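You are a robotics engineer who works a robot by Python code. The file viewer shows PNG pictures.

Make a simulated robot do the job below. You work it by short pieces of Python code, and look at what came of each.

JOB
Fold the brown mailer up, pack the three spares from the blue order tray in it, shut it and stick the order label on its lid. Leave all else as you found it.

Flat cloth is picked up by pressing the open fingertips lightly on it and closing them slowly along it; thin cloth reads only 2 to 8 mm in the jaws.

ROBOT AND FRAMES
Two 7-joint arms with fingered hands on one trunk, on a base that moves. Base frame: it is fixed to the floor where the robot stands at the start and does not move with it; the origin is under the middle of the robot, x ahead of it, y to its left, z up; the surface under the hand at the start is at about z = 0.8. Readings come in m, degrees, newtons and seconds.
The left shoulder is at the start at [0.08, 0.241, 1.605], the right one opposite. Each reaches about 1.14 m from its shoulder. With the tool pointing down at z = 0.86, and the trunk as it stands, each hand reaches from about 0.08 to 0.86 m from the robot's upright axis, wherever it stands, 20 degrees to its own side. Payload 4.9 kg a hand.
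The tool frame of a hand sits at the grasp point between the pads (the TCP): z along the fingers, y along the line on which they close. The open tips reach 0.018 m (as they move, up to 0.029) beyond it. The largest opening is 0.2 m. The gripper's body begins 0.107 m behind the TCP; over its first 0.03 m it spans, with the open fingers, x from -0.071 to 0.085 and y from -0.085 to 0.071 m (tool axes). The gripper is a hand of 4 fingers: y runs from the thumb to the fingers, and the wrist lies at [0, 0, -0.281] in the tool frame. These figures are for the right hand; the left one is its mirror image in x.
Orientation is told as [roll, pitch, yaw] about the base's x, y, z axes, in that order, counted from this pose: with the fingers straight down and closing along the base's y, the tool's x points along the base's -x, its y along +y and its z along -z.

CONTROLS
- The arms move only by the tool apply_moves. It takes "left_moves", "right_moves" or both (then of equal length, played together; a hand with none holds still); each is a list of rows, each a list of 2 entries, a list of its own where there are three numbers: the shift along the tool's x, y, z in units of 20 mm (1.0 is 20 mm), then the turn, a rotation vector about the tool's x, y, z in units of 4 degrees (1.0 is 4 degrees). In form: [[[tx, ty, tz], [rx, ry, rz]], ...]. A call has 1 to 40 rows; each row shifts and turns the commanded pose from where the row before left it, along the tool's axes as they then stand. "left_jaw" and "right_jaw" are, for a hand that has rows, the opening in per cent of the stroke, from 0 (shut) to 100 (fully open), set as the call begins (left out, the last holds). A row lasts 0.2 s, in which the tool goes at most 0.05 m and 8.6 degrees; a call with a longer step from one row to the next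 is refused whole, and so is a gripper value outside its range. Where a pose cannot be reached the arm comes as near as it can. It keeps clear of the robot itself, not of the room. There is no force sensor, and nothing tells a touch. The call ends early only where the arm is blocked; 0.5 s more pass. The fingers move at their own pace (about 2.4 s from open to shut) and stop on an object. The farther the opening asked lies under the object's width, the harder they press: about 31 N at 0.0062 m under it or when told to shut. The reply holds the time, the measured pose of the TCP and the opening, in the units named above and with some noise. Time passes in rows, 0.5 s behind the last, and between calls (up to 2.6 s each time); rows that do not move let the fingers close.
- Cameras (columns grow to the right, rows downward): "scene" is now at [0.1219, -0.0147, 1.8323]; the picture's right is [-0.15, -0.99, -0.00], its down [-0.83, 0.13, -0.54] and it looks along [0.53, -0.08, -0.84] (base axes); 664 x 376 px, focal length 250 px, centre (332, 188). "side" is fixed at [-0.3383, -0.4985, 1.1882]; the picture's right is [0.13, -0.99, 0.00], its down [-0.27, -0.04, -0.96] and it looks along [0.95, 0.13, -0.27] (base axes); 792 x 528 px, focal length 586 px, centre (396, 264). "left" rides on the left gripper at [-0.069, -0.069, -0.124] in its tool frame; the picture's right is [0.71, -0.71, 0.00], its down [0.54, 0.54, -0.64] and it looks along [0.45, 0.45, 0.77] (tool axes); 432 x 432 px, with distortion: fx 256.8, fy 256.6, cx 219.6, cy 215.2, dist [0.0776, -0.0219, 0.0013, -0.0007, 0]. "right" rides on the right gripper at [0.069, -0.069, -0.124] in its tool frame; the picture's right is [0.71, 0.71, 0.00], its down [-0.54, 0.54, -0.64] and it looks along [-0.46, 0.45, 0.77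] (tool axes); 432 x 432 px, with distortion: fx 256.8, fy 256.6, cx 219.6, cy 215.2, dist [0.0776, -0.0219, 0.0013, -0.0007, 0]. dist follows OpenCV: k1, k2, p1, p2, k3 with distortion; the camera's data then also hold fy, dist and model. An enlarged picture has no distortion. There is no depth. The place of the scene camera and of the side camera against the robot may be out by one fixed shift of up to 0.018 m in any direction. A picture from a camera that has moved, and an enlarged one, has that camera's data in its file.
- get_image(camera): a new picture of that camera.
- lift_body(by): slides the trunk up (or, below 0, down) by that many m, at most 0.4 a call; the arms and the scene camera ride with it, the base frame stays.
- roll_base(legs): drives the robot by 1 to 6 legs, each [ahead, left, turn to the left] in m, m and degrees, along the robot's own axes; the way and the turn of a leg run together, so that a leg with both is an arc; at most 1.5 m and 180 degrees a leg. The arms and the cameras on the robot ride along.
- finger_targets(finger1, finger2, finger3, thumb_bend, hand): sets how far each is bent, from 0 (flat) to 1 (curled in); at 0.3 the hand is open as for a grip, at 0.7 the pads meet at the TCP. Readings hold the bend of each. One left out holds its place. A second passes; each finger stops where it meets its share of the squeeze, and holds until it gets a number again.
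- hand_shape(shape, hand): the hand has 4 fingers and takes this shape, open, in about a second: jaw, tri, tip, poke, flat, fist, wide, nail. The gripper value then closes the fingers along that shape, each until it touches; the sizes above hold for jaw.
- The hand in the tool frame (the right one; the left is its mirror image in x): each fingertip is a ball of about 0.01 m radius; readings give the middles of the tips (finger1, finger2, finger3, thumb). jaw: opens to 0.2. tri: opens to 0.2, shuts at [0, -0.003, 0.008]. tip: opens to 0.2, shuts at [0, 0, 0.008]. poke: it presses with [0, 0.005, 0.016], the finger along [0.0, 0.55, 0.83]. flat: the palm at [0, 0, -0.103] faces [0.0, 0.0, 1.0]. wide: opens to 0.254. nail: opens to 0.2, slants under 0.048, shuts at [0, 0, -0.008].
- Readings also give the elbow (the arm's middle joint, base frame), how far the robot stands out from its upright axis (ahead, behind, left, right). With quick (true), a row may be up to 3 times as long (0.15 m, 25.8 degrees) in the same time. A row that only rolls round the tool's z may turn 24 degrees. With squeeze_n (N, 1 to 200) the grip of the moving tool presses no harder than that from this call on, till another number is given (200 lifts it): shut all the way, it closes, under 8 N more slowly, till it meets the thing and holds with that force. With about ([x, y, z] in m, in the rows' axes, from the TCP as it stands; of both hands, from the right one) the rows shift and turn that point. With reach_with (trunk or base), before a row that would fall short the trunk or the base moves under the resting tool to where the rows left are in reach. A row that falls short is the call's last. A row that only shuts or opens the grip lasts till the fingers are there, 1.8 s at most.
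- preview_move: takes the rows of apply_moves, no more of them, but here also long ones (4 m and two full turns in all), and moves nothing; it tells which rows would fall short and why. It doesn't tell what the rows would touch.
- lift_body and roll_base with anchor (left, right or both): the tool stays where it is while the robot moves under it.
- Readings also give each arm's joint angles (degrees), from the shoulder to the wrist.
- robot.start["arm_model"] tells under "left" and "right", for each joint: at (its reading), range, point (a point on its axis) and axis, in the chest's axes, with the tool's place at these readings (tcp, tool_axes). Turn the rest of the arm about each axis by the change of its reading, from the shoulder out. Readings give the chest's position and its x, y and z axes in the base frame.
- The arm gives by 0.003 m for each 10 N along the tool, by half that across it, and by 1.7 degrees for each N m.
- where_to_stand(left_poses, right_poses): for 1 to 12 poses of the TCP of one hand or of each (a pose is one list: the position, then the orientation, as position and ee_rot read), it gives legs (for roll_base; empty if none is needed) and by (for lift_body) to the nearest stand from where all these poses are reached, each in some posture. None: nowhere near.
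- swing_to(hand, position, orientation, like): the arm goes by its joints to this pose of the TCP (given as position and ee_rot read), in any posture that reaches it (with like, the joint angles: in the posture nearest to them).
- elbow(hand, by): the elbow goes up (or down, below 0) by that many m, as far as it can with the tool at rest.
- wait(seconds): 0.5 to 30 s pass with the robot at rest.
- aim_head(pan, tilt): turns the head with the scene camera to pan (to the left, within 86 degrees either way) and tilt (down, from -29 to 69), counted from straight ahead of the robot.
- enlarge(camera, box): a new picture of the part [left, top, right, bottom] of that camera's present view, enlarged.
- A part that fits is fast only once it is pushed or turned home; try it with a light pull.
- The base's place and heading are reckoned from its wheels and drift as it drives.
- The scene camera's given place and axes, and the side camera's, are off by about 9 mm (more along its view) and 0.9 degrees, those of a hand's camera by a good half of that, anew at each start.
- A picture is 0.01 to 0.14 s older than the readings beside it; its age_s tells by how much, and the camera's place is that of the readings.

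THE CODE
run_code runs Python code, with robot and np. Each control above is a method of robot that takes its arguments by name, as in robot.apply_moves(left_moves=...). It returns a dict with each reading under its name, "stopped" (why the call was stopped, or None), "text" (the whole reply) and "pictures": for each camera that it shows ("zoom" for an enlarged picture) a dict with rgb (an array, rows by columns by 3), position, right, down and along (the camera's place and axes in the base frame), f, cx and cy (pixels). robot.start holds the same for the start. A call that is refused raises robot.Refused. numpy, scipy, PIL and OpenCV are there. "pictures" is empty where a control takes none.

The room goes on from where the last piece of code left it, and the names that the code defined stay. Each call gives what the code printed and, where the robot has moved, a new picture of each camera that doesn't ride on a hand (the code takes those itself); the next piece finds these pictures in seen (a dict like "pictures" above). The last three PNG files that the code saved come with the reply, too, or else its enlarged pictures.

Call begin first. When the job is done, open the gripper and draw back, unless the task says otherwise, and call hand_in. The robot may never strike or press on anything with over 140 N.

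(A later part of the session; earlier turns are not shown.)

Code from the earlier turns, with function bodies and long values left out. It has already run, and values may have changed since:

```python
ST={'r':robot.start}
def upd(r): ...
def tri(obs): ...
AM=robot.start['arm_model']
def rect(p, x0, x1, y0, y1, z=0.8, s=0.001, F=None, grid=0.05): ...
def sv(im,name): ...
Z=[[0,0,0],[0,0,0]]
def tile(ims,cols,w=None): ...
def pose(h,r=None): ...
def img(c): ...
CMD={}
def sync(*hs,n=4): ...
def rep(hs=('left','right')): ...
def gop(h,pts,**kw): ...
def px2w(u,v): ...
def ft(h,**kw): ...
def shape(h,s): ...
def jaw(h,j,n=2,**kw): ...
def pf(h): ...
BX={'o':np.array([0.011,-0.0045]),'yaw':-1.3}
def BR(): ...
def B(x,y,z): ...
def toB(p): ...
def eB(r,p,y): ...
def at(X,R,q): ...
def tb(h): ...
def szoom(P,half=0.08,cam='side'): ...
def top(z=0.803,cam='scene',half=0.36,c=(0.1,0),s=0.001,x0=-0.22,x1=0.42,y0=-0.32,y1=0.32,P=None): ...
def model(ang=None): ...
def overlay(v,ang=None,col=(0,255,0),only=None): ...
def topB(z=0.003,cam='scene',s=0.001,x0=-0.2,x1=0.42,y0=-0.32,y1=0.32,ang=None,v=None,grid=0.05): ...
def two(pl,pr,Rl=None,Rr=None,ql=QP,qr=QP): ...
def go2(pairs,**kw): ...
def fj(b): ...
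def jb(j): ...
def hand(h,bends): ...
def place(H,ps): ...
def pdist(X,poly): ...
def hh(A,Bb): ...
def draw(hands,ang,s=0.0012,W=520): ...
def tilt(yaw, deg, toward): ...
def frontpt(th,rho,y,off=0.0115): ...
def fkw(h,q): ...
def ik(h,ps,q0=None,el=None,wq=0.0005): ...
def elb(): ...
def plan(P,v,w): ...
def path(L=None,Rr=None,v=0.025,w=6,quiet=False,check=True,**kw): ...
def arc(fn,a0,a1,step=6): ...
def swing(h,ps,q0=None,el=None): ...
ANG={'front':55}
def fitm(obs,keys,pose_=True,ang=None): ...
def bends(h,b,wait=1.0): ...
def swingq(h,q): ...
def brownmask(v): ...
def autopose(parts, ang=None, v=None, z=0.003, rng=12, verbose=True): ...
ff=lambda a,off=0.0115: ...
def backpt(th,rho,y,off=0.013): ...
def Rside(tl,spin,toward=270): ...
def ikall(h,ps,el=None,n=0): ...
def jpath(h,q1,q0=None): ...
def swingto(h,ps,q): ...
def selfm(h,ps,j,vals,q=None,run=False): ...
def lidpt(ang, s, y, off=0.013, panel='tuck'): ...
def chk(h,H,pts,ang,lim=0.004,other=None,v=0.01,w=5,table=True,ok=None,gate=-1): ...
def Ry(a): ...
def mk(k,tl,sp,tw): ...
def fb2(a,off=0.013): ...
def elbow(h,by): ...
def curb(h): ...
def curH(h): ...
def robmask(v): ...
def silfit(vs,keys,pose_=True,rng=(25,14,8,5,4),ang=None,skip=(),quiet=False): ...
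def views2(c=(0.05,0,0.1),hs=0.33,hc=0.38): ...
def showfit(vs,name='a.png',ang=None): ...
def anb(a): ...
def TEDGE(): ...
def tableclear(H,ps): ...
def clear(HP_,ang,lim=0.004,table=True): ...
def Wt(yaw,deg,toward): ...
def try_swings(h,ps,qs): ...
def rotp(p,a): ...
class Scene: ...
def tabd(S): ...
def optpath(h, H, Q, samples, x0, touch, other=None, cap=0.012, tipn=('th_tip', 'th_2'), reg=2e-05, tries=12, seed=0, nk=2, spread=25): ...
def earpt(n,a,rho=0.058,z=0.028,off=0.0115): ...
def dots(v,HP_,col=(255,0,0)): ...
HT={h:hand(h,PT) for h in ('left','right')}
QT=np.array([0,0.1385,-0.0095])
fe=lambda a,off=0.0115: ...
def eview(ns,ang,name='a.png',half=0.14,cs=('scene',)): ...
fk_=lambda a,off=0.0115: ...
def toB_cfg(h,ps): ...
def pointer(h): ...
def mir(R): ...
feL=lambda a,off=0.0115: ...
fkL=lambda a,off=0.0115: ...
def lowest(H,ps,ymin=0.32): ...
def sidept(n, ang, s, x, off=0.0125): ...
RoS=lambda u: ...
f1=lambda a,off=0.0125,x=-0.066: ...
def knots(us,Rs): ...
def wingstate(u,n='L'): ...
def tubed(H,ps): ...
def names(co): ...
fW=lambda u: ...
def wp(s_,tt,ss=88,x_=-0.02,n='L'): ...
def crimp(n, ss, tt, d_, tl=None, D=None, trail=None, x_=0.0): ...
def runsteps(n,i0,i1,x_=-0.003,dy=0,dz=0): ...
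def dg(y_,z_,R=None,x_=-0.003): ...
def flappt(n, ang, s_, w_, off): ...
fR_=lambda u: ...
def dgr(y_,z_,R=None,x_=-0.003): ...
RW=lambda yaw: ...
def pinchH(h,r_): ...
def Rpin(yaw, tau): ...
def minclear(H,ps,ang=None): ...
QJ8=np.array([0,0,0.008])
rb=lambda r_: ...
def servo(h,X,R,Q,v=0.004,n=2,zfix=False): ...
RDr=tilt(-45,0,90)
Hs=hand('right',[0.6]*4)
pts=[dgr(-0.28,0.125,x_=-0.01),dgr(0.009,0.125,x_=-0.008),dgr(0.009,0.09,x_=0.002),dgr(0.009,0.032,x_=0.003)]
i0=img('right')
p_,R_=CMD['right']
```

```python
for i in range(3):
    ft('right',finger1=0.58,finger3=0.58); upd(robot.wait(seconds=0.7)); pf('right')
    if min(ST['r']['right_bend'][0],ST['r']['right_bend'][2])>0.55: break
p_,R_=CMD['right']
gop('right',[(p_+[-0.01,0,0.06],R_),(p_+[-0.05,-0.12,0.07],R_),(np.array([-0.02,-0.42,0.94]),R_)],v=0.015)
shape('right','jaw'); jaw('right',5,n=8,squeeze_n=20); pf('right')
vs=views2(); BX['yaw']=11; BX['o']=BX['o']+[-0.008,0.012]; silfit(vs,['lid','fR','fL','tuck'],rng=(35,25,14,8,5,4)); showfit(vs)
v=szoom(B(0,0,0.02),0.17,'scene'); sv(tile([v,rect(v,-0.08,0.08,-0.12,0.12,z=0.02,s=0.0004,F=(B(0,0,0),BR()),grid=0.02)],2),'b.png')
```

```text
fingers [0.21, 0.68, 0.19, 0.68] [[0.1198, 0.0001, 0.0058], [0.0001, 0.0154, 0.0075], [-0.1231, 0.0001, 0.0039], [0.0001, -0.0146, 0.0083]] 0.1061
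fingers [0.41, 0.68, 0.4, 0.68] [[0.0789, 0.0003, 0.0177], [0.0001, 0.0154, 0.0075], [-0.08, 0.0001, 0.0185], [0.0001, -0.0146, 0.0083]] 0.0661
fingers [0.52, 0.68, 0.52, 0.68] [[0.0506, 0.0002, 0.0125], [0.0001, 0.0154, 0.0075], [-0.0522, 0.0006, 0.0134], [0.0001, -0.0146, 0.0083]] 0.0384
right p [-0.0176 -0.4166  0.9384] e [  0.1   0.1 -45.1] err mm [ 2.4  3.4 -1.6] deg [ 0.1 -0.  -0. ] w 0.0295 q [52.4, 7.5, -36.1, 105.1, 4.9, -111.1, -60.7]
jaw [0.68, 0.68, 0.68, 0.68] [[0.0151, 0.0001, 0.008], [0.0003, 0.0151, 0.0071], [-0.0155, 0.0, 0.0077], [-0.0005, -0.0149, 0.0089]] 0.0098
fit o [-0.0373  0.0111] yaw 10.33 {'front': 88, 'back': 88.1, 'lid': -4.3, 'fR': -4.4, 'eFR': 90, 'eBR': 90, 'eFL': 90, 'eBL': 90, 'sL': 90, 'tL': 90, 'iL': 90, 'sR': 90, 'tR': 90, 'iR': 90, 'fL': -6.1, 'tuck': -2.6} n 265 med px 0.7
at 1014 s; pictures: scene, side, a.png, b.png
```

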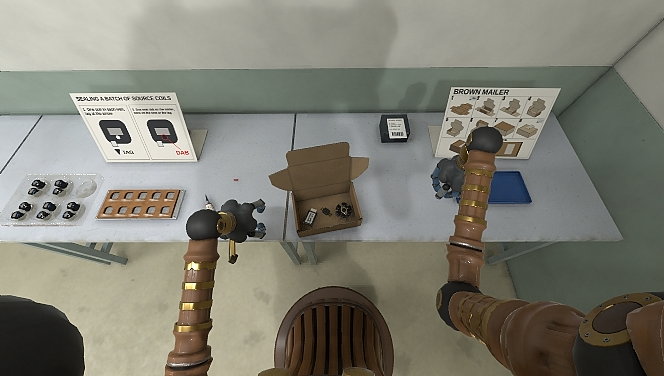

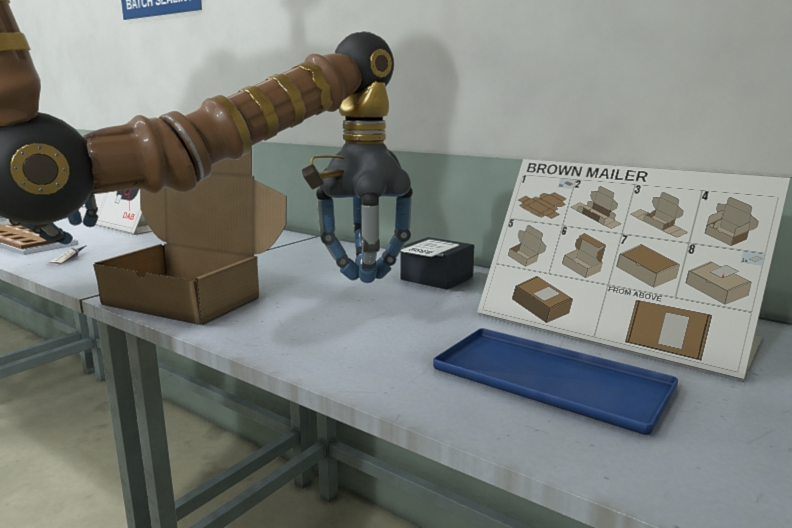

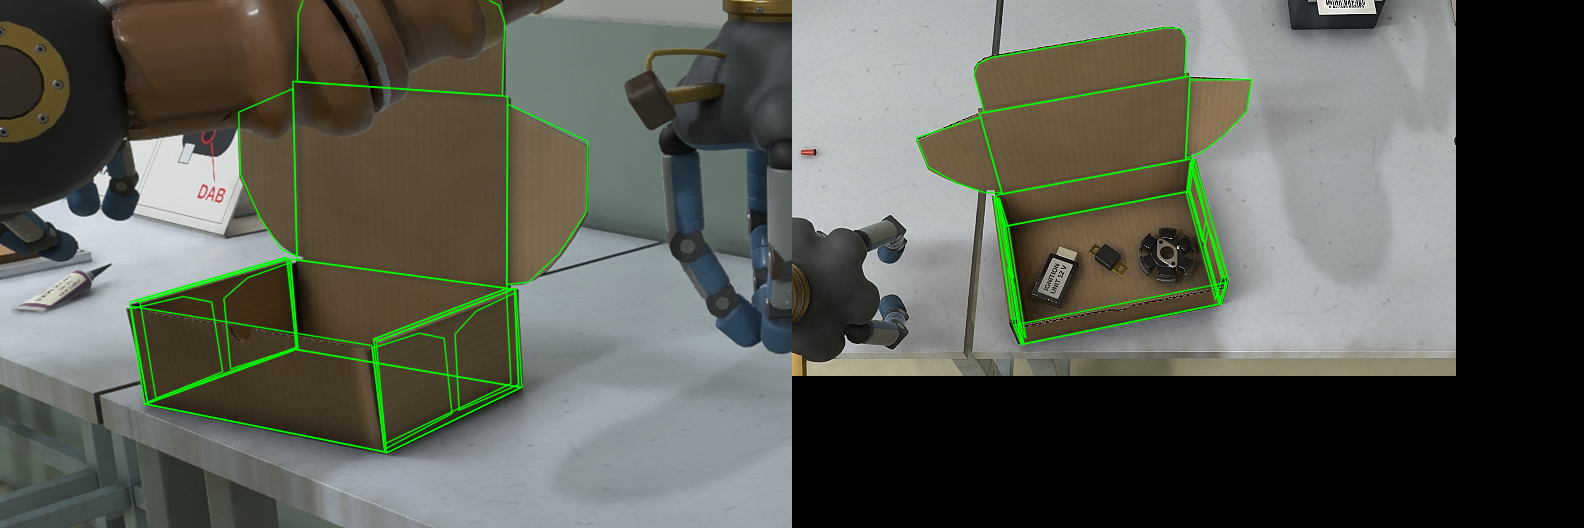

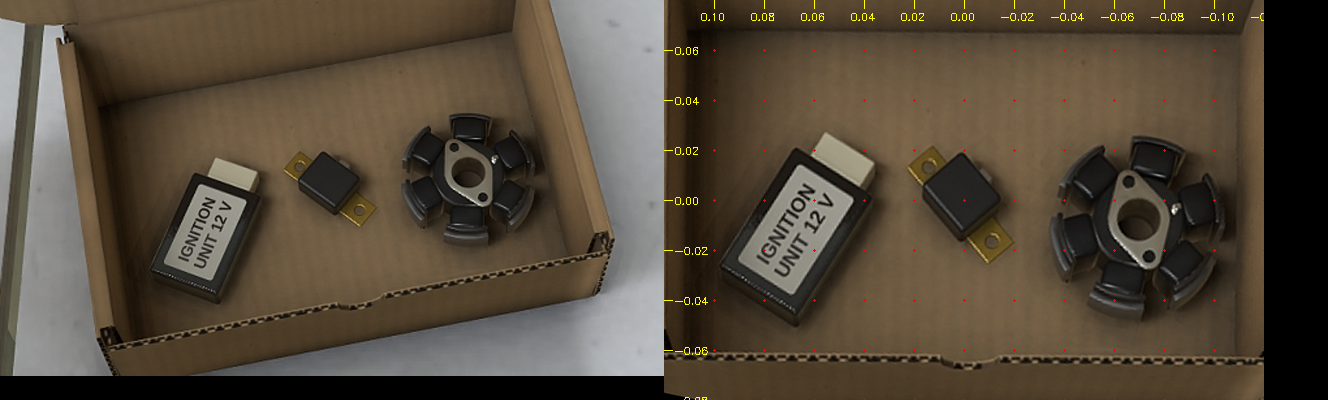

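```python
r=upd(robot.lift_body(by=0.05,anchor='both')); print(r['chest position']); sync('left','right',n=1)
upd(robot.apply_moves(left_moves=[Z]*4,right_moves=[Z]*4,left_jaw=28,right_jaw=28)); pf('left'); pf('right')
RD=tilt(-135,0,90); RDr=tilt(-45,0,90); H28L=hand('left',[jb(28)]*4); H28R=hand('right',[jb(28)]*4)
ptsL=[dg(0.25,0.14,x_=-0.04),dg(0.118,0.125,x_=-0.01),dg(0.118,0.05)]; ptsR=[dgr(-0.3,0.14,x_=-0.03),dgr(-0.117,0.125,x_=-0.01),dgr(-0.117,0.05)]
chk('left',H28L,ptsL,ANG,lim=0.006,ok=()); chk('right',H28R,ptsR,ANG,lim=0.006,ok=())
path(L=ptsL[:2],Rr=ptsR[:2],v=0.02); elb()
path(L=ptsL[2:],Rr=ptsR[2:],v=0.012); tb('left'); tb('right')
sv(tile([img('left'),img('right')],2),'a.png')
```

```text
[0.2038, 0.2571, 1.5976]
jaw [0.59, 0.59, 0.59, 0.59] [[-0.0365, 0.0002, 0.0083], [0.0007, 0.0383, 0.0085], [0.0382, 0.0, 0.0082], [0.0004, -0.0372, 0.0083]] 0.0554
jaw [0.59, 0.59, 0.59, 0.58] [[0.0378, -0.0008, 0.0081], [-0.0002, 0.0381, 0.008], [-0.0375, 0.0002, 0.0083], [0.0002, -0.0378, 0.0083]] 0.0577
chk {} 
chk {} 
left p [-0.0696  0.1241  0.9335] e [   0.    -0.3 -124.8] err mm [-1.3 -1.3  0.5] deg [-0.2  0.2 -0.1] w 0.0554 q [-19.4, -4.9, 4.3, 109.9, 0.6, -105.1, -18.6]
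right p [-0.0256 -0.1059  0.9323] e [ -0.5   0.1 -34.8] err mm [ 0.6 -0.1 -0.7] deg [-0.4  0.4 -0.1] w 0.0577 q [28.8, 3.9, -49.9, 101.8, 2.7, -104.5, -34.6]
left elbow W [-0.464  0.237  1.148]
right elbow W [-0.415 -0.248  1.154]
left p [-0.063   0.1255  0.8596] e [  -0.1   -0.4 -124.9] err mm [-1.6 -1.2  1.6] deg [-0.3  0.3 -0.2] w 0.0554 q [-18.9, -4.8, 4.4, 99.6, 0.6, -94.9, -19.2]
right p [-0.0185 -0.1042  0.8586] e [ -0.5   0.1 -34.8] err mm [0.7 0.3 0.6] deg [-0.4  0.4 -0.1] w 0.0577 q [27.7, 4.2, -49.2, 91.2, 2.9, -94.2, -34.6]
left tips B mm [[-30.6, 91.3, 51.6], [22.7, 90.4, 51.0], [22.3, 144.0, 51.1], [-30.7, 143.8, 51.4]] [0.59, 0.59, 0.59, 0.59]
right tips B mm [[-29.5, -90.6, 50.6], [24.9, -90.1, 50.3], [24.3, -143.3, 50.2], [-29.2, -143.4, 50.6]] [0.59, 0.59, 0.59, 0.58]
at 1023 s; pictures: scene, side, a.png
```

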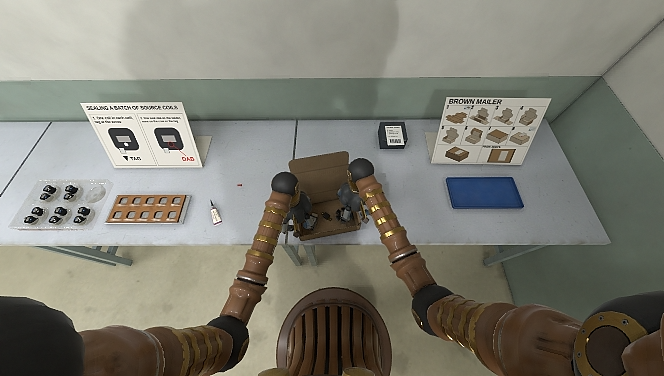

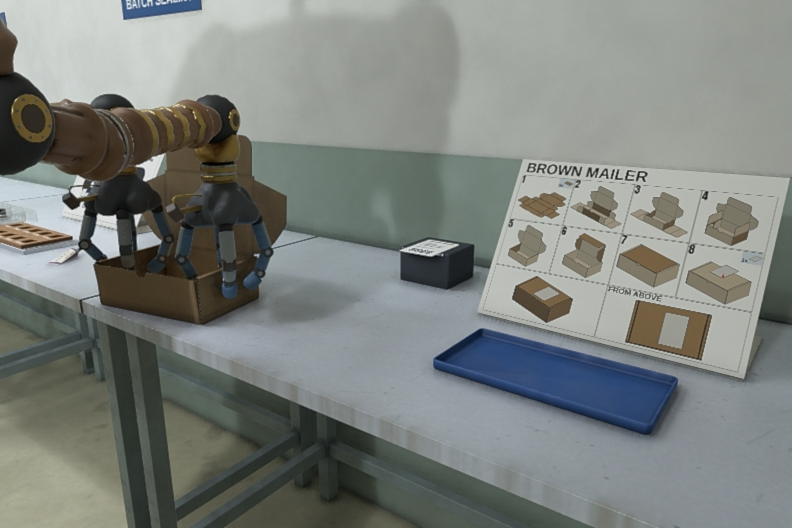

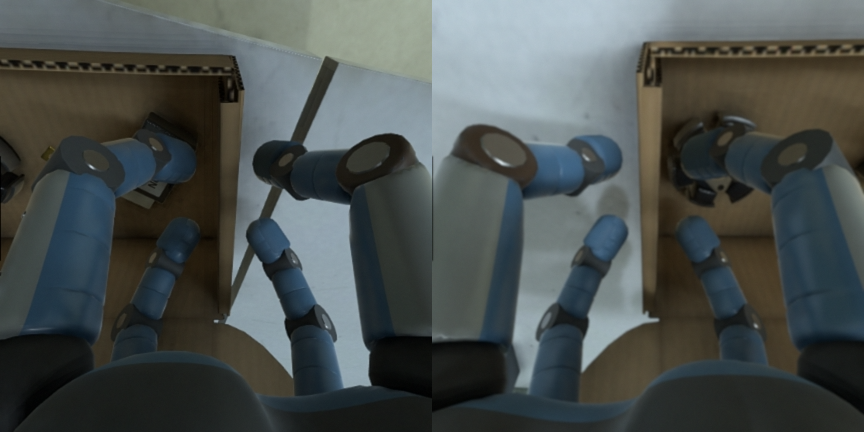

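```python
upd(robot.apply_moves(left_moves=[Z]*5,right_moves=[Z]*5,left_jaw=5,right_jaw=5,squeeze_n=9)); tb('left'); tb('right')
o0=BX['o'].copy(); y0=BX['yaw']; o1=np.array([-0.035,-0.01]); Ls=[];Rs=[]
for f_ in np.linspace(0,1,7)[1:]:
    BX['o']=o0+(o1-o0)*f_; BX['yaw']=y0*(1-f_); Ls.append(dg(0.118,0.0505,tilt(-135,0,90))); Rs.append(dgr(-0.117,0.0505,tilt(-45,0,90)))
path(L=Ls,Rr=Rs,v=0.006,w=2)
upd(robot.apply_moves(left_moves=[Z]*5,right_moves=[Z]*5,left_jaw=28,right_jaw=28,squeeze_n=20))
RD=tilt(-135,0,90); RDr=tilt(-45,0,90)
path(L=[dg(0.118,0.125),dg(0.28,0.15,x_=-0.07)],Rr=[dgr(-0.117,0.125),dgr(-0.30,0.14,x_=-0.02)],v=0.02)
vs=views2(); ANG.update(fL=-1.5,tuck=0); silfit(vs,['back','lid','fR','fL','tuck']); showfit(vs)
v=szoom(B(0,0,0.02),0.17,'scene'); sv(tile([v,rect(v,-0.08,0.08,-0.12,0.12,z=0.02,s=0.0004,F=(B(0,0,0),BR()),grid=0.02)],2),'b.png')
sv(overlay(szoom(B(-0.03,-0.05,0.04),0.13),ANG),'c.png')
```

```text
left tips B mm [[-15.6, 104.9, 52.9], [6.6, 104.9, 53.2], [7.6, 131.3, 53.1], [-17.1, 129.4, 52.2]] [0.68, 0.68, 0.68, 0.65]
right tips B mm [[-14.2, -105.3, 52.1], [8.7, -105.0, 53.3], [9.7, -131.0, 52.6], [-16.3, -130.3, 52.2]] [0.68, 0.68, 0.67, 0.65]
left p [-0.0389  0.1065  0.8583] e [  -0.4   -0.3 -134.8] err mm [-0.9 -1.5 -0.2] deg [0.1 0.5 0.2] w 0.0226 q [-19.7, -1.2, 3.9, 95.7, 0.1, -94.7, -27.9]
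right p [-0.0364 -0.1277  0.8581] e [ -0.2  -0.1 -45.2] err mm [ 1.6 -0.7 -0.4] deg [-0.2  0.1 -0.2] w 0.0237 q [30.3, -0.5, -46.3, 94.8, -0.6, -94.4, -30.0]
left p [-0.106   0.2709  0.9575] e [  -0.1   -0.2 -135.2] err mm [-1.   0.9 -0.5] deg [-0.1  0.2 -0.2] w 0.0548 q [-10.5, -11.2, 14.5, 118.8, 3.0, -108.0, -47.0]
right p [-0.0534 -0.3096  0.9483] e [ -0.1  -0.1 -45.1] err mm [1.6 0.4 0.3] deg [-0.1  0.  -0.1] w 0.0556 q [45.8, -3.7, -36.6, 109.7, -2.5, -106.7, -56.1]
fit o [-0.0348 -0.01  ] yaw -0.22 {'front': 88, 'back': 85.3, 'lid': -1.6, 'fR': -2.4, 'eFR': 90, 'eBR': 90, 'eFL': 90, 'eBL': 90, 'sL': 90, 'tL': 90, 'iL': 90, 'sR': 90, 'tR': 90, 'iR': 90, 'fL': -1.1, 'tuck': 0.6} n 256 med px 0.7
at 1033 s; pictures: scene, side, a.png, b.png, c.png
```

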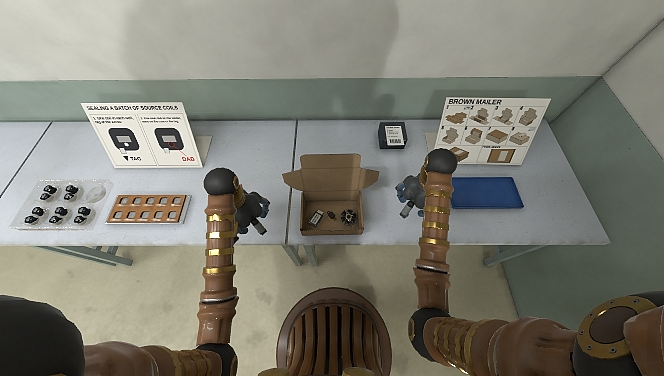

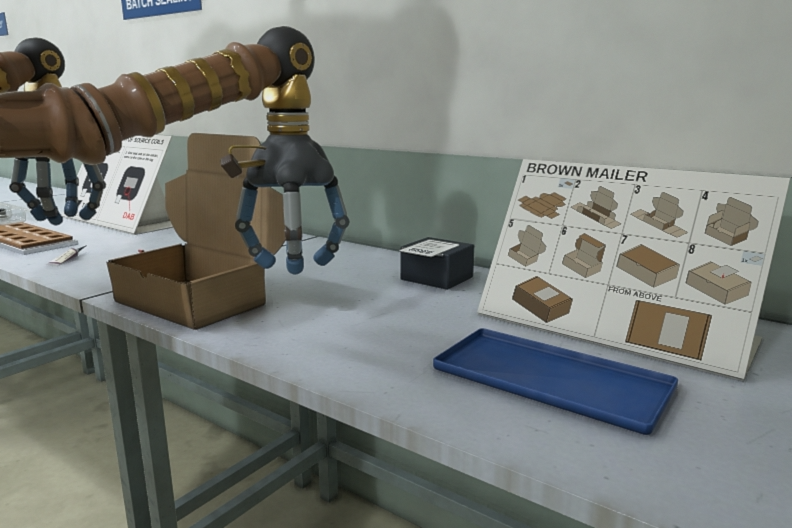

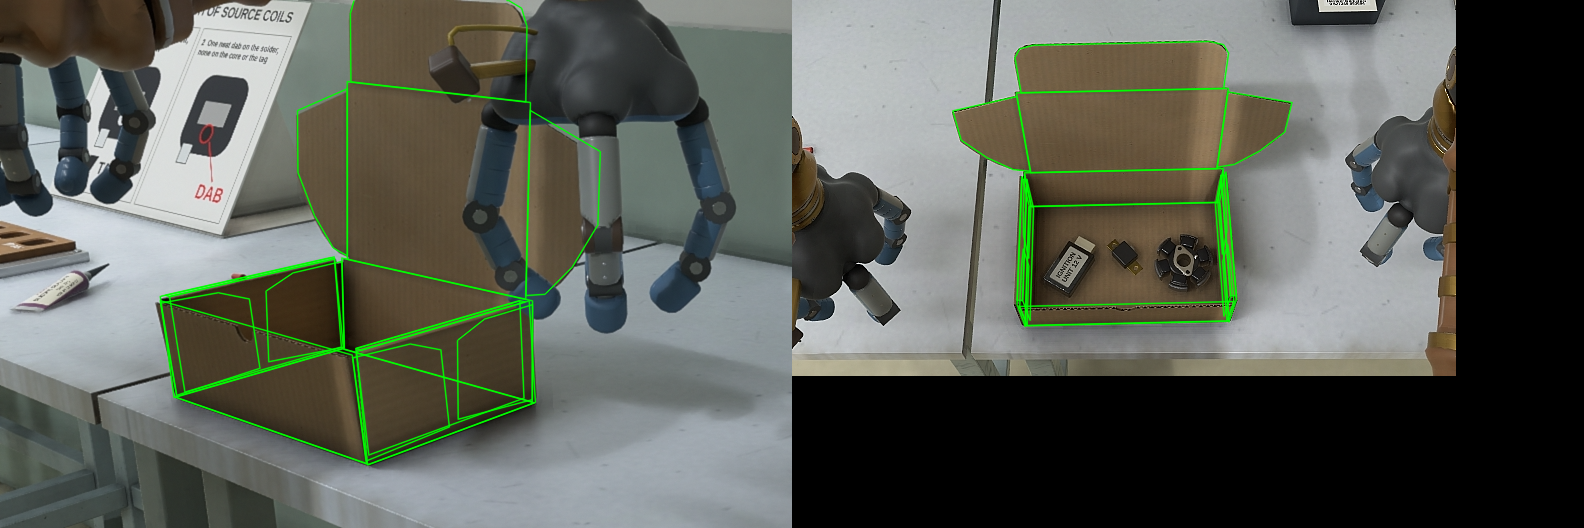

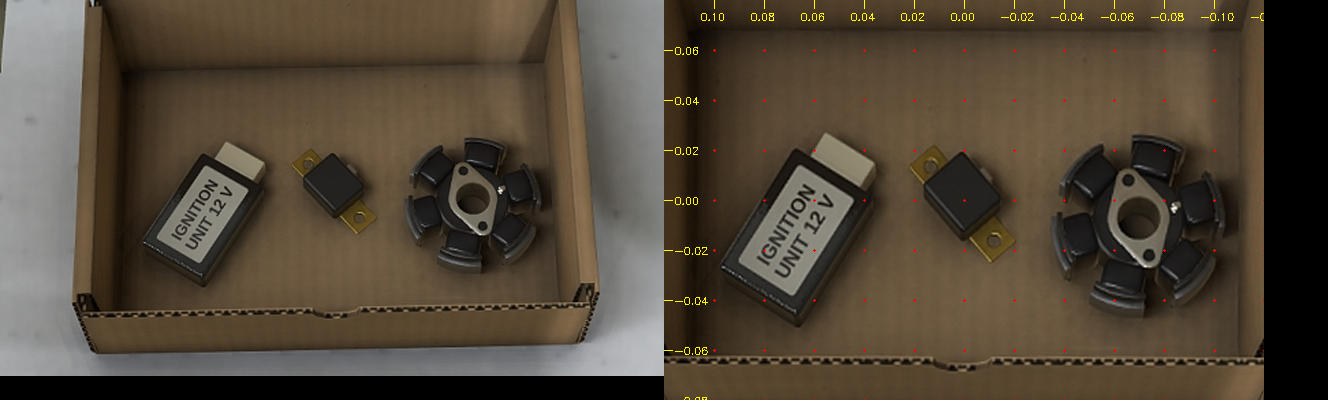

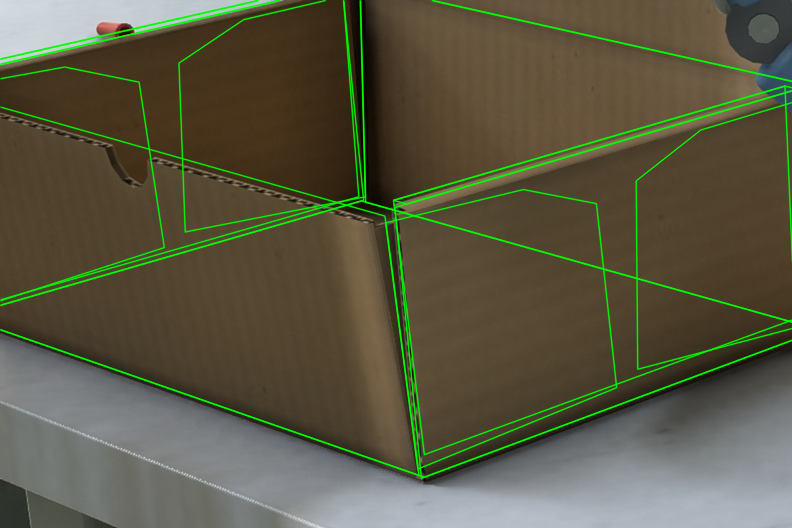

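```python
ANG.update(front=85,back=85.3)
jaw('right',5,n=5); pf('right'); assert ST['r']['right_shape']=='jaw'
Hc=hand('right',[jb(5)]*4)
pts=[dgr(-0.15,0.135,x_=-0.015),dgr(-0.054,0.125,x_=-0.008),dgr(-0.054,0.045,x_=-0.008)]
chk('right',Hc,pts,ANG,lim=0.008,other=curH('left'),ok=())
gop('right',pts,v=0.02); tb('right')
for z_ in (0.036,0.033,0.031,0.0295):
    gop('right',[dgr(-0.054,z_,x_=-0.008)],v=0.003,quiet=True); e=pose('right')[0]-CMD['right'][0]; print(z_,(e*1000).round(1))
    if e[2]>0.0022: break
gop('right',[dgr(-0.045,z_,x_=-0.006)],v=0.002); tb('right')
gop('right',[dgr(-0.045,0.05,x_=-0.006),dgr(-0.045,0.125,x_=-0.01),dgr(-0.30,0.14,x_=-0.04)],v=0.02); elb()
vs=views2(); silfit(vs,['back','lid'])
v=szoom(B(0,0,0.02),0.17,'scene'); sv(tile([v,rect(v,-0.08,0.08,-0.12,0.12,z=0.02,s=0.0004,F=(B(0,0,0),BR()),grid=0.02)],2),'b.png')
```

```text
jaw [0.68, 0.68, 0.68, 0.68] [[0.0143, -0.0002, 0.0089], [0.0003, 0.0139, 0.0078], [-0.014, 0.0003, 0.0079], [0.0, -0.0141, 0.0072]] 0.0097
chk {} (208, 'palm', 'f2_1')
right p [-0.0413 -0.0641  0.8529] e [ -0.2  -0.1 -45.1] err mm [ 1.7 -0.1 -0.1] deg [-0.2  0.1 -0.1] w 0.0098 q [25.5, 2.9, -51.7, 91.3, 2.0, -93.2, -19.7]
right tips B mm [[-16.7, -43.9, 45.8], [4.6, -43.3, 45.0], [3.8, -63.8, 45.0], [-17.5, -64.4, 45.1]] [0.68, 0.68, 0.68, 0.68]
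0.036 [ 1.2 -0.5  0.1]
0.033 [1.1 0.6 1.6]
0.031 [2.7 2.6 4.1]
right p [-0.0382 -0.056   0.8432] e [ -0.3  -0.2 -45. ] err mm [ 2.8 -1.   4.2] deg [-0.4  0.1 -0. ] w 0.0106 q [27.8, 4.7, -56.5, 88.9, 3.6, -91.5, -17.3]
right tips B mm [[-12.6, -36.4, 36.7], [6.7, -36.1, 36.8], [7.0, -55.7, 35.3], [-14.3, -56.2, 35.4]] [0.69, 0.69, 0.68, 0.68]
right p [-0.0726 -0.3104  0.9484] e [ -0.3  -0.2 -45. ] err mm [ 3.4 -0.5  0.4] deg [-0.4  0.1 -0. ] w 0.0105 q [45.0, -6.4, -34.0, 112.3, -4.1, -106.8, -58.3]
left elbow W [-0.514  0.255  1.154]
right elbow W [-0.473 -0.218  1.152]
fit o [-0.0341 -0.0101] yaw -0.38 {'front': 85, 'back': 86.4, 'lid': -2.9, 'fR': -2.4, 'eFR': 90, 'eBR': 90, 'eFL': 90, 'eBL': 90, 'sL': 90, 'tL': 90, 'iL': 90, 'sR': 90, 'tR': 90, 'iR': 90, 'fL': -1.1, 'tuck': 0.6} n 263 med px 0.7
at 1047 s; pictures: scene, side, b.png
```

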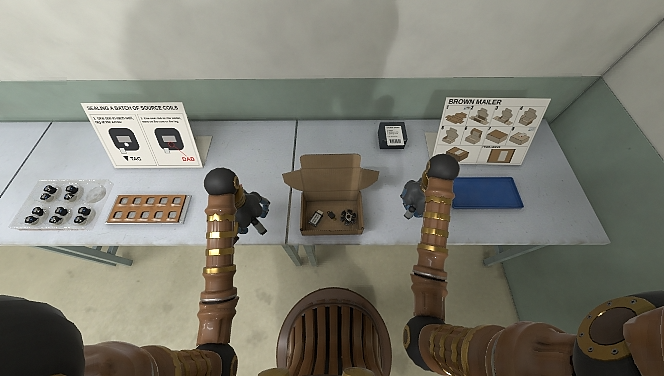

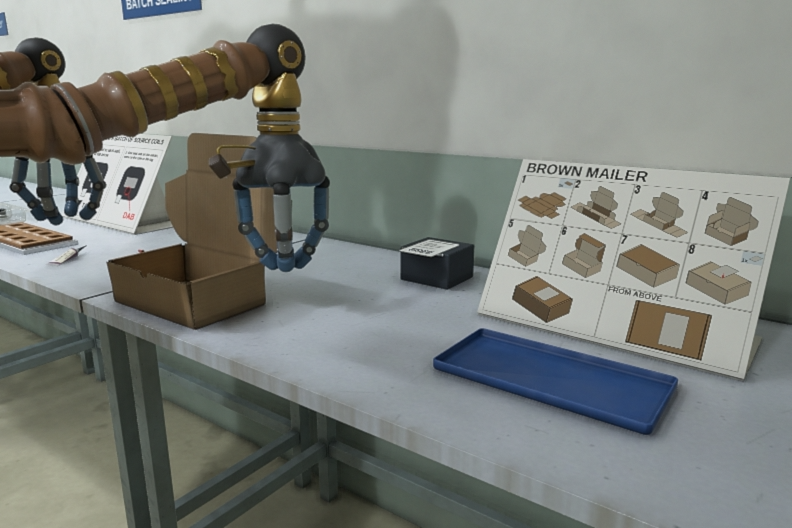

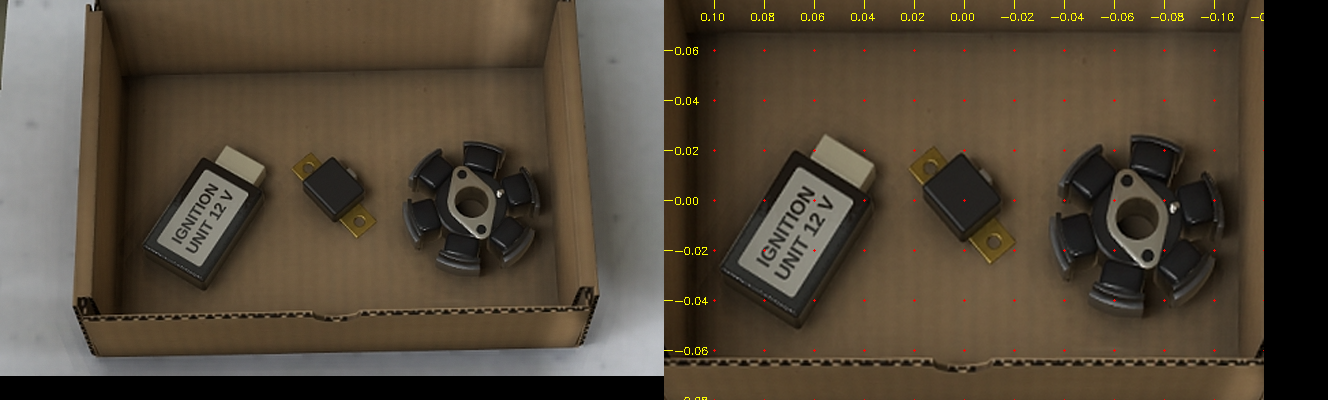

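```python
def ikok(h,ps,q0=None):
    q,d,el=ik(h,ps,q0); rg=np.array(AM[h]['range'],float); mg=np.minimum(q-rg[:,0],rg[:,1]-q).min()
    return (d[0]<0.001 and d[1]<0.3),round(mg),q.round(0)
def minc(H,ps,angs,skip=('f2_tip',),soft=('f2_2',)):
    HP_=place(H,ps); m=(30,None)
    for an in angs:
        for k,v in clear(HP_,an,0.03).items():
            if k.startswith(skip): continue
            if k.startswith(soft): v+=6
            if v<m[0]: m=(v,k)
    return m
LA=6
angs=[{**ANG,'lid':LA,'tuck':t} for t in (0,60,90,110)]
Psup=lidpt(angs[0],0.309-0.03,0.02,-0.0115); print(toB(Psup))
out=[]
for tw in (115,125,135,145,160):
  for tl in (35,45,55,65):
    for dy in (-15,0,15):
        R=tilt(tw-270+dy,tl,tw); ps=at(Psup,R,QT); m=minc(HT['left'],ps,angs)
        if m[0]>3: out.append((m,tw,tl,dy,ikok('left',ps),tubed(HT['left'],ps)))
out.sort(key=lambda o:-o[0][0])
for o in out[:20]: print(o)
```

```text
[0.0655 0.02   0.2043]
at 1047 s; pictures: none, as the robot has not moved
```

```python
out=[]
for dz in (0.03,0.04):
 for yy in (0.02,0.06):
  Psup=lidpt(angs[0],0.309-dz,yy,-0.0115)
  for tw in (110,125,140,160):
   for tl in (45,55,65,75):
    for dy in (-20,0,20):
        R=tilt(tw-270+dy,tl,tw); ps=at(Psup,R,QT); m=minc(HT['left'],ps,angs)
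        out.append((m,dz,yy,tw,tl,dy,ps))
out.sort(key=lambda o:-o[0][0])
for o in out[:24]: print(o[:-1],ikok('left',o[-1]),tubed(HT['left'],o[-1]))
```

```text
((4, 'f2_1/tuck'), 0.04, 0.06, 125, 55, -20) (np.True_, 51, array([  -4.,   -8.,   15.,   88.,   58.,  -64., -103.])) 0.159
((2, 'f2_1/tuck'), 0.04, 0.06, 110, 55, 20) (np.True_, 39, array([ -2., -10.,  12.,  90.,  58., -76., -72.])) 0.186
((-1, 'f2_1/tuck'), 0.04, 0.06, 110, 45, 0) (np.True_, 34, array([ -6.,  -5.,  17.,  92.,  46., -81., -85.])) 0.174
((-1, 'f1_2/sL'), 0.04, 0.06, 110, 55, 0) (np.True_, 37, array([ -4.,  -4.,  17.,  83.,  57., -78., -94.])) 0.157
((-2, 'f2_1/tuck'), 0.03, 0.06, 110, 55, 0) (np.True_, 36, array([ -4.,  -4.,  17.,  85.,  57., -79., -93.])) 0.163
((-2, 'th_2/fL'), 0.04, 0.06, 110, 45, -20) (np.True_, 32, array([  -6.,    1.,   19.,   86.,   44.,  -83., -107.])) 0.141
((-2, 'th_2/sL'), 0.04, 0.06, 160, 65, -20) (np.True_, 43, array([-29., -23.,  11.,  93.,  21.,  -5., -37.])) 0.221
((-3, 'f1_2/tL'), 0.04, 0.06, 125, 55, 0) (np.True_, 53, array([ -1., -13.,   9.,  92.,  58., -61., -83.])) 0.182
((-4, 'f2_1/tuck'), 0.04, 0.06, 125, 45, -20) (np.True_, 45, array([ -7.,  -9.,  16.,  96.,  45., -70., -92.])) 0.169
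((-4, 'f2_1/tuck'), 0.04, 0.06, 140, 55, 0) (np.True_, 45, array([ -2., -21.,   3.,  98.,  52., -42., -68.])) 0.215
((-5, 'f2_1/tuck'), 0.03, 0.06, 125, 55, -20) (np.True_, 50, array([  -4.,   -8.,   15.,   90.,   57.,  -65., -102.])) 0.165
((-6, 'f2_1/tuck'), 0.03, 0.06, 110, 55, 20) (np.True_, 38, array([ -2., -10.,  12.,  92.,  58., -77., -71.])) 0.191
((-6, 'th_2/sL'), 0.03, 0.06, 125, 65, 0) (np.True_, 54, array([  3., -12.,   7.,  84.,  72., -60., -96.])) 0.166
((-6, 'f2_1/tuck'), 0.04, 0.06, 110, 45, 20) (np.True_, 36, array([ -4., -11.,  12.,  98.,  47., -79., -63.])) 0.203
((-6, 'th_2/fL'), 0.04, 0.06, 110, 55, -20) (np.True_, 35, array([  -5.,    3.,   21.,   78.,   55.,  -80., -115.])) 0.135
((-7, 'th_2/fL'), 0.03, 0.06, 110, 55, -20) (np.True_, 34, array([  -5.,    2.,   21.,   79.,   55.,  -81., -114.])) 0.139
((-7, 'f2_1/tuck'), 0.03, 0.06, 160, 65, -20) (np.True_, 42, array([-28., -24.,  10.,  94.,  22.,  -6., -39.])) 0.225
((-7, 'f2_1/tuck'), 0.04, 0.06, 125, 45, 0) (np.True_, 47, array([ -5., -14.,  11., 100.,  45., -67., -70.])) 0.198
((-8, 'f2_1/tuck'), 0.03, 0.06, 110, 45, -20) (np.True_, 31, array([  -6.,    1.,   19.,   88.,   44.,  -84., -106.])) 0.147
((-8, 'th_1/sL'), 0.03, 0.06, 110, 65, 20) (np.True_, 40, array([ -0.,  -8.,  11.,  82.,  69., -75., -81.])) 0.155
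((-8, 'f2_1/tuck'), 0.03, 0.06, 125, 55, 0) (np.True_, 52, array([ -1., -14.,   9.,  94.,  57., -62., -82.])) 0.187
((-8, 'f3_1/fL'), 0.04, 0.02, 140, 55, -20) (np.True_, 49, array([ -9., -17.,   7.,  96.,  50., -42., -83.])) 0.216
((-8, 'th_1/sL'), 0.04, 0.06, 125, 55, 20) (np.True_, 48, array([  2., -18.,   3.,  97.,  56., -59., -61.])) 0.214
((-8, 'th_2/sL'), 0.04, 0.06, 125, 65, 0) (np.True_, 55, array([  3., -11.,   7.,  82.,  73., -59., -97.])) 0.158
at 1047 s; pictures: none, as the robot has not moved
```

```python
path(L=[(np.array([-0.09,0.33,1.0]),tilt(-180,15,120))],Rr=[(np.array([-0.07,-0.35,1.0]),tilt(0,15,240))],v=0.02)
upd(robot.apply_moves(left_moves=[Z],right_moves=[Z],squeeze_n=200))
pointer('left'); pointer('right')
RFl=tilt(-180,20,115); RFr=tilt(0,20,245)
def fpair(th,s_=0.085,w_=0.057,off=0.0115,an=None,Rl=None,Rr=None):
    an={**(ANG if an is None else an),'fL':th,'fR':th}
    return (at(flappt('L',an,0.158+s_,w_,off),RFl if Rl is None else Rl,QT),at(flappt('R',an,0.158+s_,w_,off),RFr if Rr is None else Rr,QT)),an
for th in (-15,-2,20,45,70,90,105):
    (pl,pr),an=fpair(th); an2=an if th>-5 else ANG
    print(th,toB(pl[0]+pl[1]@QT).round(3),toB(pr[0]+pr[1]@QT).round(3),minc(HT['left'],pl,[an2]),minc(HT['right'],pr,[an2]),ikok('left',pl),ikok('right',pr))
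```

```text
left p [-0.0909  0.3305  1.0011] e [  13.4    7.4 -179.5] err mm [-0.9  0.5  1.1] deg [-0.3  0.  -0. ] w 0.0548 q [-7.6, -9.4, 30.0, 120.9, 21.0, -109.1, -103.9]
right p [-0.0678 -0.3471  1.001 ] e [12.8 -7.6 -0.9] err mm [2.2 2.9 1. ] deg [-0.3 -0.2  0.3] w 0.0105 q [46.9, -4.6, -22.7, 117.3, 13.9, -110.9, -110.1]
fingers [0.75, 0.11, 0.75, 0.95] [[-0.0335, 0.0002, -0.0397], [0.0004, 0.1372, -0.0086], [0.0336, 0.0002, -0.0387], [-0.0005, 0.0303, -0.0375]] 0.0309
fingers [0.75, 0.11, 0.75, 0.95] [[0.0359, -0.0006, -0.0392], [0.0004, 0.1383, -0.0095], [-0.0354, 0.0003, -0.0391], [-0.0003, 0.0308, -0.0376]] 0.0316
-15 [0.117 0.162 0.164] [ 0.117 -0.162  0.164] (5, 'f2_1/fL') (3, 'f2_1/fR') (np.True_, 21, array([  -8.,   11.,   27.,   86.,   15.,  -94., -107.])) (np.True_, 24, array([ 35.,  12., -25.,  85.,  25., -91., -99.]))
-2 [0.105 0.167 0.165] [ 0.105 -0.167  0.165] (-6, 'f2_1/fL') (-6, 'f2_1/fR') (np.True_, 20, array([  -8.,   10.,   28.,   88.,   15.,  -95., -107.])) (np.True_, 23, array([  36.,   11.,  -25.,   87.,   24.,  -92., -100.]))
20 [0.083 0.167 0.168] [ 0.083 -0.167  0.168] (1, 'f2_1/fL') (1, 'f2_1/fR') (np.True_, 19, array([  -8.,    7.,   28.,   92.,   17.,  -96., -107.])) (np.True_, 21, array([  39.,    8.,  -26.,   91.,   23.,  -94., -101.]))
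45 [0.06  0.158 0.17 ] [ 0.06  -0.158  0.17 ] (6, 'f2_2/fL') (6, 'f2_2/fR') (np.True_, 19, array([ -10.,    3.,   28.,   96.,   18.,  -96., -105.])) (np.True_, 20, array([  40.,    4.,  -27.,   95.,   22.,  -95., -102.]))
70 [0.042 0.14  0.172] [ 0.042 -0.14   0.172] (8, 'f2_2/fL') (8, 'f2_2/fR') (np.True_, 19, array([ -11.,    0.,   26.,  100.,   19.,  -96., -101.])) (np.True_, 19, array([  41.,    1.,  -28.,   99.,   20.,  -96., -101.]))
90 [0.035 0.122 0.173] [ 0.035 -0.122  0.173] (9, 'f2_2/fL') (9, 'f2_2/fR') (np.True_, 20, array([-13.,  -1.,  25., 101.,  20., -95., -99.])) (np.True_, 20, array([  41.,   -0.,  -29.,  100.,   20.,  -95., -100.]))
105 [0.034 0.106 0.173] [ 0.034 -0.106  0.173] (9, 'f2_2/fL') (9, 'f2_2/fR') (np.True_, 21, array([-14.,  -2.,  24., 102.,  20., -94., -97.])) (np.True_, 20, array([ 40.,  -1., -30., 101.,  19., -95., -99.]))
at 1069 s; pictures: scene, side
```

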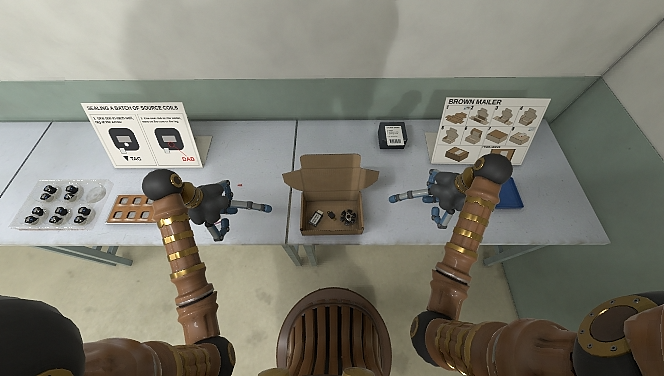

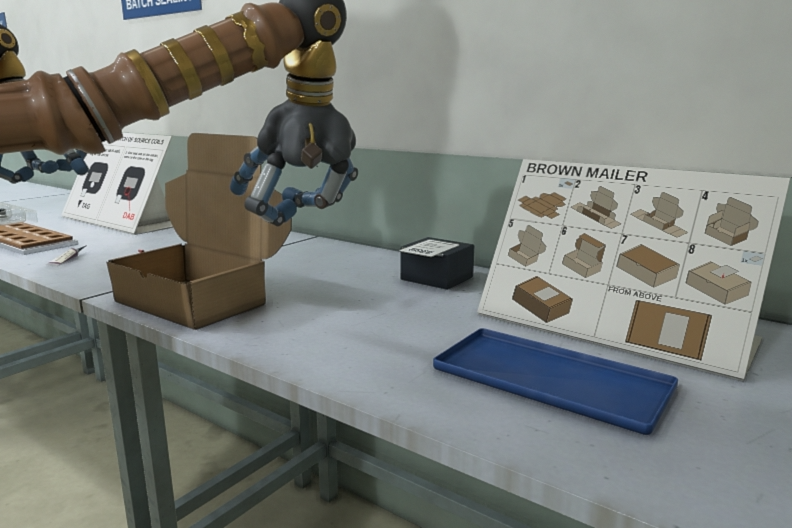

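```python
KL=knots([-15,0,45,110],[tilt(-190,15,95),tilt(-190,15,95),RFl,RFl]); KR=knots([-15,0,45,110],[tilt(10,15,265),tilt(10,15,265),RFr,RFr])
fp=lambda th,**k:fpair(th,Rl=KL(th),Rr=KR(th),**k)
for th in (-15,-2,10,20,45):
    (pl,pr),an=fp(th); an2=an if th>-5 else ANG
    print(th,minc(HT['left'],pl,[an2]),minc(HT['right'],pr,[an2]),ikok('left',pl),ikok('right',pr))
p1=(at(B(0.03,0.23,0.18),KL(0),QT),at(B(0.03,-0.23,0.18),KR(0),QT)); p2=(at(B(0.12,0.215,0.17),KL(0),QT),at(B(0.12,-0.215,0.17),KR(0),QT)); p3=fp(-15)[0]
seq=[p1,p2,p3]
chk('left',HT['left'],[p[0] for p in seq],ANG,lim=0.008,ok=()); chk('right',HT['right'],[p[1] for p in seq],ANG,lim=0.008,ok=())
for h,i in (('left',0),('right',1)):
    X=place(HT[h],p2[i])[0]; Xw=X[:,:3]@BR().T+B(0,0,0); print(h,(Xw-X[:,3:]).min(0).round(3),(Xw+X[:,3:]).max(0).round(3))
```

```text
-15 (10, 'f2_1/fL') (8, 'f2_1/fR') (np.True_, 16, array([  -4.,   18.,   23.,   79.,    8.,  -99., -115.])) (np.True_, 19, array([  30.,   19.,  -25.,   78.,   23.,  -96., -104.]))
-2 (-3, 'f2_1/fL') (-3, 'f2_1/fR') (np.True_, 15, array([  -5.,   17.,   23.,   82.,    8., -100., -116.])) (np.True_, 18, array([  32.,   18.,  -26.,   80.,   23.,  -97., -105.]))
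10 (0, 'f2_1/fL') (0, 'f2_1/fR') (np.True_, 15, array([  -6.,   14.,   25.,   86.,   10., -100., -114.])) (np.True_, 18, array([  34.,   15.,  -26.,   84.,   23.,  -97., -104.]))
20 (3, 'f2_1/fL') (3, 'f2_1/fR') (np.True_, 16, array([  -7.,   11.,   26.,   89.,   12.,  -99., -112.])) (np.True_, 18, array([  36.,   12.,  -26.,   88.,   22.,  -97., -104.]))
45 (6, 'f2_2/fL') (6, 'f2_2/fR') (np.True_, 19, array([ -10.,    3.,   28.,   96.,   18.,  -96., -105.])) (np.True_, 20, array([  40.,    4.,  -27.,   95.,   22.,  -95., -102.]))
chk {} 
chk {} 
left [0.012 0.194 0.938] [0.212 0.472 1.248]
right [ 0.007 -0.493  0.938] [ 0.207 -0.216  1.248]
at 1069 s; pictures: none, as the robot has not moved
```

```python
vs_,vc_=img('side'),img('scene')
cB=tri([(vs_,(478,312)),(vc_,(430,164))]); cT=tri([(vs_,(523,160)),(vc_,(445,98))]); print(cB,cT)
sB=tri([(vs_,(138,233)),(vc_,(203,168))]); sT=tri([(vs_,(172,136)),(vc_,(181,104))]); print(sB,sT)
CARD=np.array([cB[0],cT[0],cT[0]+[0,-0.38,0],cB[0]+[0,-0.38,0]]); SIGN=np.array([sB[0],sT[0],sT[0]+[0,0.38,0],sB[0]+[0,0.38,0]])
def envd(H,ps):
    S_=place(H,ps)[0]; X=S_[:,:3]@BR().T+B(0,0,0)
    dd=np.linalg.norm(np.maximum(np.maximum(np.array([0.28,-0.375,0.8])-X,X-np.array([0.425,-0.245,0.875])),0),axis=1)
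    return dict(card=round((pdist(X,CARD)-S_[:,3]).min(),3),sign=round((pdist(X,SIGN)-S_[:,3]).min(),3),disp=round((dd-S_[:,3]).min(),3),tube=tubed(H,ps),cap=round((np.linalg.norm(X-[0.129,0.402,0.805],axis=1)-S_[:,3]-0.012).min(),3))
for p_ in seq: print(envd(HT['left'],p_[0]),envd(HT['right'],p_[1]))
```

```text
(array([ 0.2189, -0.4802,  0.8046]), [0.0017179349068966782, 0.001717934906896592]) (array([ 0.3715, -0.485 ,  1.0602]), [0.00043687952931326384, 0.00043687952931322605])
(array([0.2356, 0.5888, 0.8008]), [0.006989119198126223, 0.006989119198126391]) (array([0.3787, 0.5907, 1.0589]), [0.0053595442287179195, 0.005359544228717679])
{'card': np.float64(0.744), 'sign': np.float64(0.305), 'disp': np.float64(0.544), 'tube': np.float64(0.129), 'cap': np.float64(0.155)} {'card': np.float64(0.213), 'sign': np.float64(0.871), 'disp': np.float64(0.2), 'tube': np.float64(0.661), 'cap': np.float64(0.657)}
{'card': np.float64(0.703), 'sign': np.float64(0.255), 'disp': np.float64(0.488), 'tube': np.float64(0.126), 'cap': np.float64(0.136)} {'card': np.float64(0.158), 'sign': np.float64(0.833), 'disp': np.float64(0.126), 'tube': np.float64(0.643), 'cap': np.float64(0.629)}
{'card': np.float64(0.652), 'sign': np.float64(0.291), 'disp': np.float64(0.441), 'tube': np.float64(0.15), 'cap': np.float64(0.145)} {'card': np.float64(0.2), 'sign': np.float64(0.781), 'disp': np.float64(0.123), 'tube': np.float64(0.59), 'cap': np.float64(0.576)}
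at 1069 s; pictures: none, as the robot has not moved
```

```python
go2(seq,v=0.02); tb('left'); tb('right')
go2(arc(lambda t:fp(t)[0],-15,45,5),v=0.008,w=4)
vs=views2(); A1={**ANG,'fL':38,'fR':38,'lid':6}; silfit(vs,['lid','fL','fR'],ang=A1,pose_=False); showfit(vs,'a.png',A1)
```

```text
left p [0.1073 0.278  0.9212] e [ 14.4   3.6 170. ] err mm [-2.5 -2.4  1.1] deg [ 0.2  0.2 -0.1] w 0.0311 q [-10.2, 17.9, 30.2, 81.7, 5.8, -100.6, -117.1]
right p [ 0.1077 -0.2999  0.9215] e [14.2 -3.8  9.2] err mm [1.7 2.6 1.4] deg [-0.3 -0.   0. ] w 0.0316 q [34.0, 19.0, -30.7, 80.3, 24.4, -95.9, -102.6]
left tips B mm [[105.8, 304.6, 157.5], [115.5, 160.6, 163.6], [171.9, 293.2, 160.8], [133.0, 269.9, 164.9]] [0.75, 0.11, 0.75, 0.96]
right tips B mm [[107.7, -305.3, 156.9], [118.6, -159.5, 164.5], [177.6, -292.6, 161.7], [137.5, -269.3, 166.3]] [0.75, 0.11, 0.75, 0.97]
left p [0.0298 0.2765 0.9185] e [  18.3    7.9 -179.1] err mm [-2.3 -0.1 -0.1] deg [-0.1  0.4 -0.1] w 0.0311 q [-13.9, 2.9, 31.9, 97.4, 18.5, -97.0, -104.6]
right p [ 0.031  -0.2982  0.9198] e [18.2 -8.1 -1.7] err mm [ 2.8 -0.5  1.2] deg [-0.   0.2  0. ] w 0.0317 q [40.5, 4.1, -26.6, 96.1, 21.5, -95.6, -101.7]
fit o [-0.0341 -0.0101] yaw -0.38 {'front': 85, 'back': 86.4, 'lid': 12.8, 'fR': 25.0, 'eFR': 90, 'eBR': 90, 'eFL': 90, 'eBL': 90, 'sL': 90, 'tL': 90, 'iL': 90, 'sR': 90, 'tR': 90, 'iR': 90, 'fL': 29.8, 'tuck': 0.6} n 90 med px 2.0
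at 1076 s; pictures: scene, side, a.png
```

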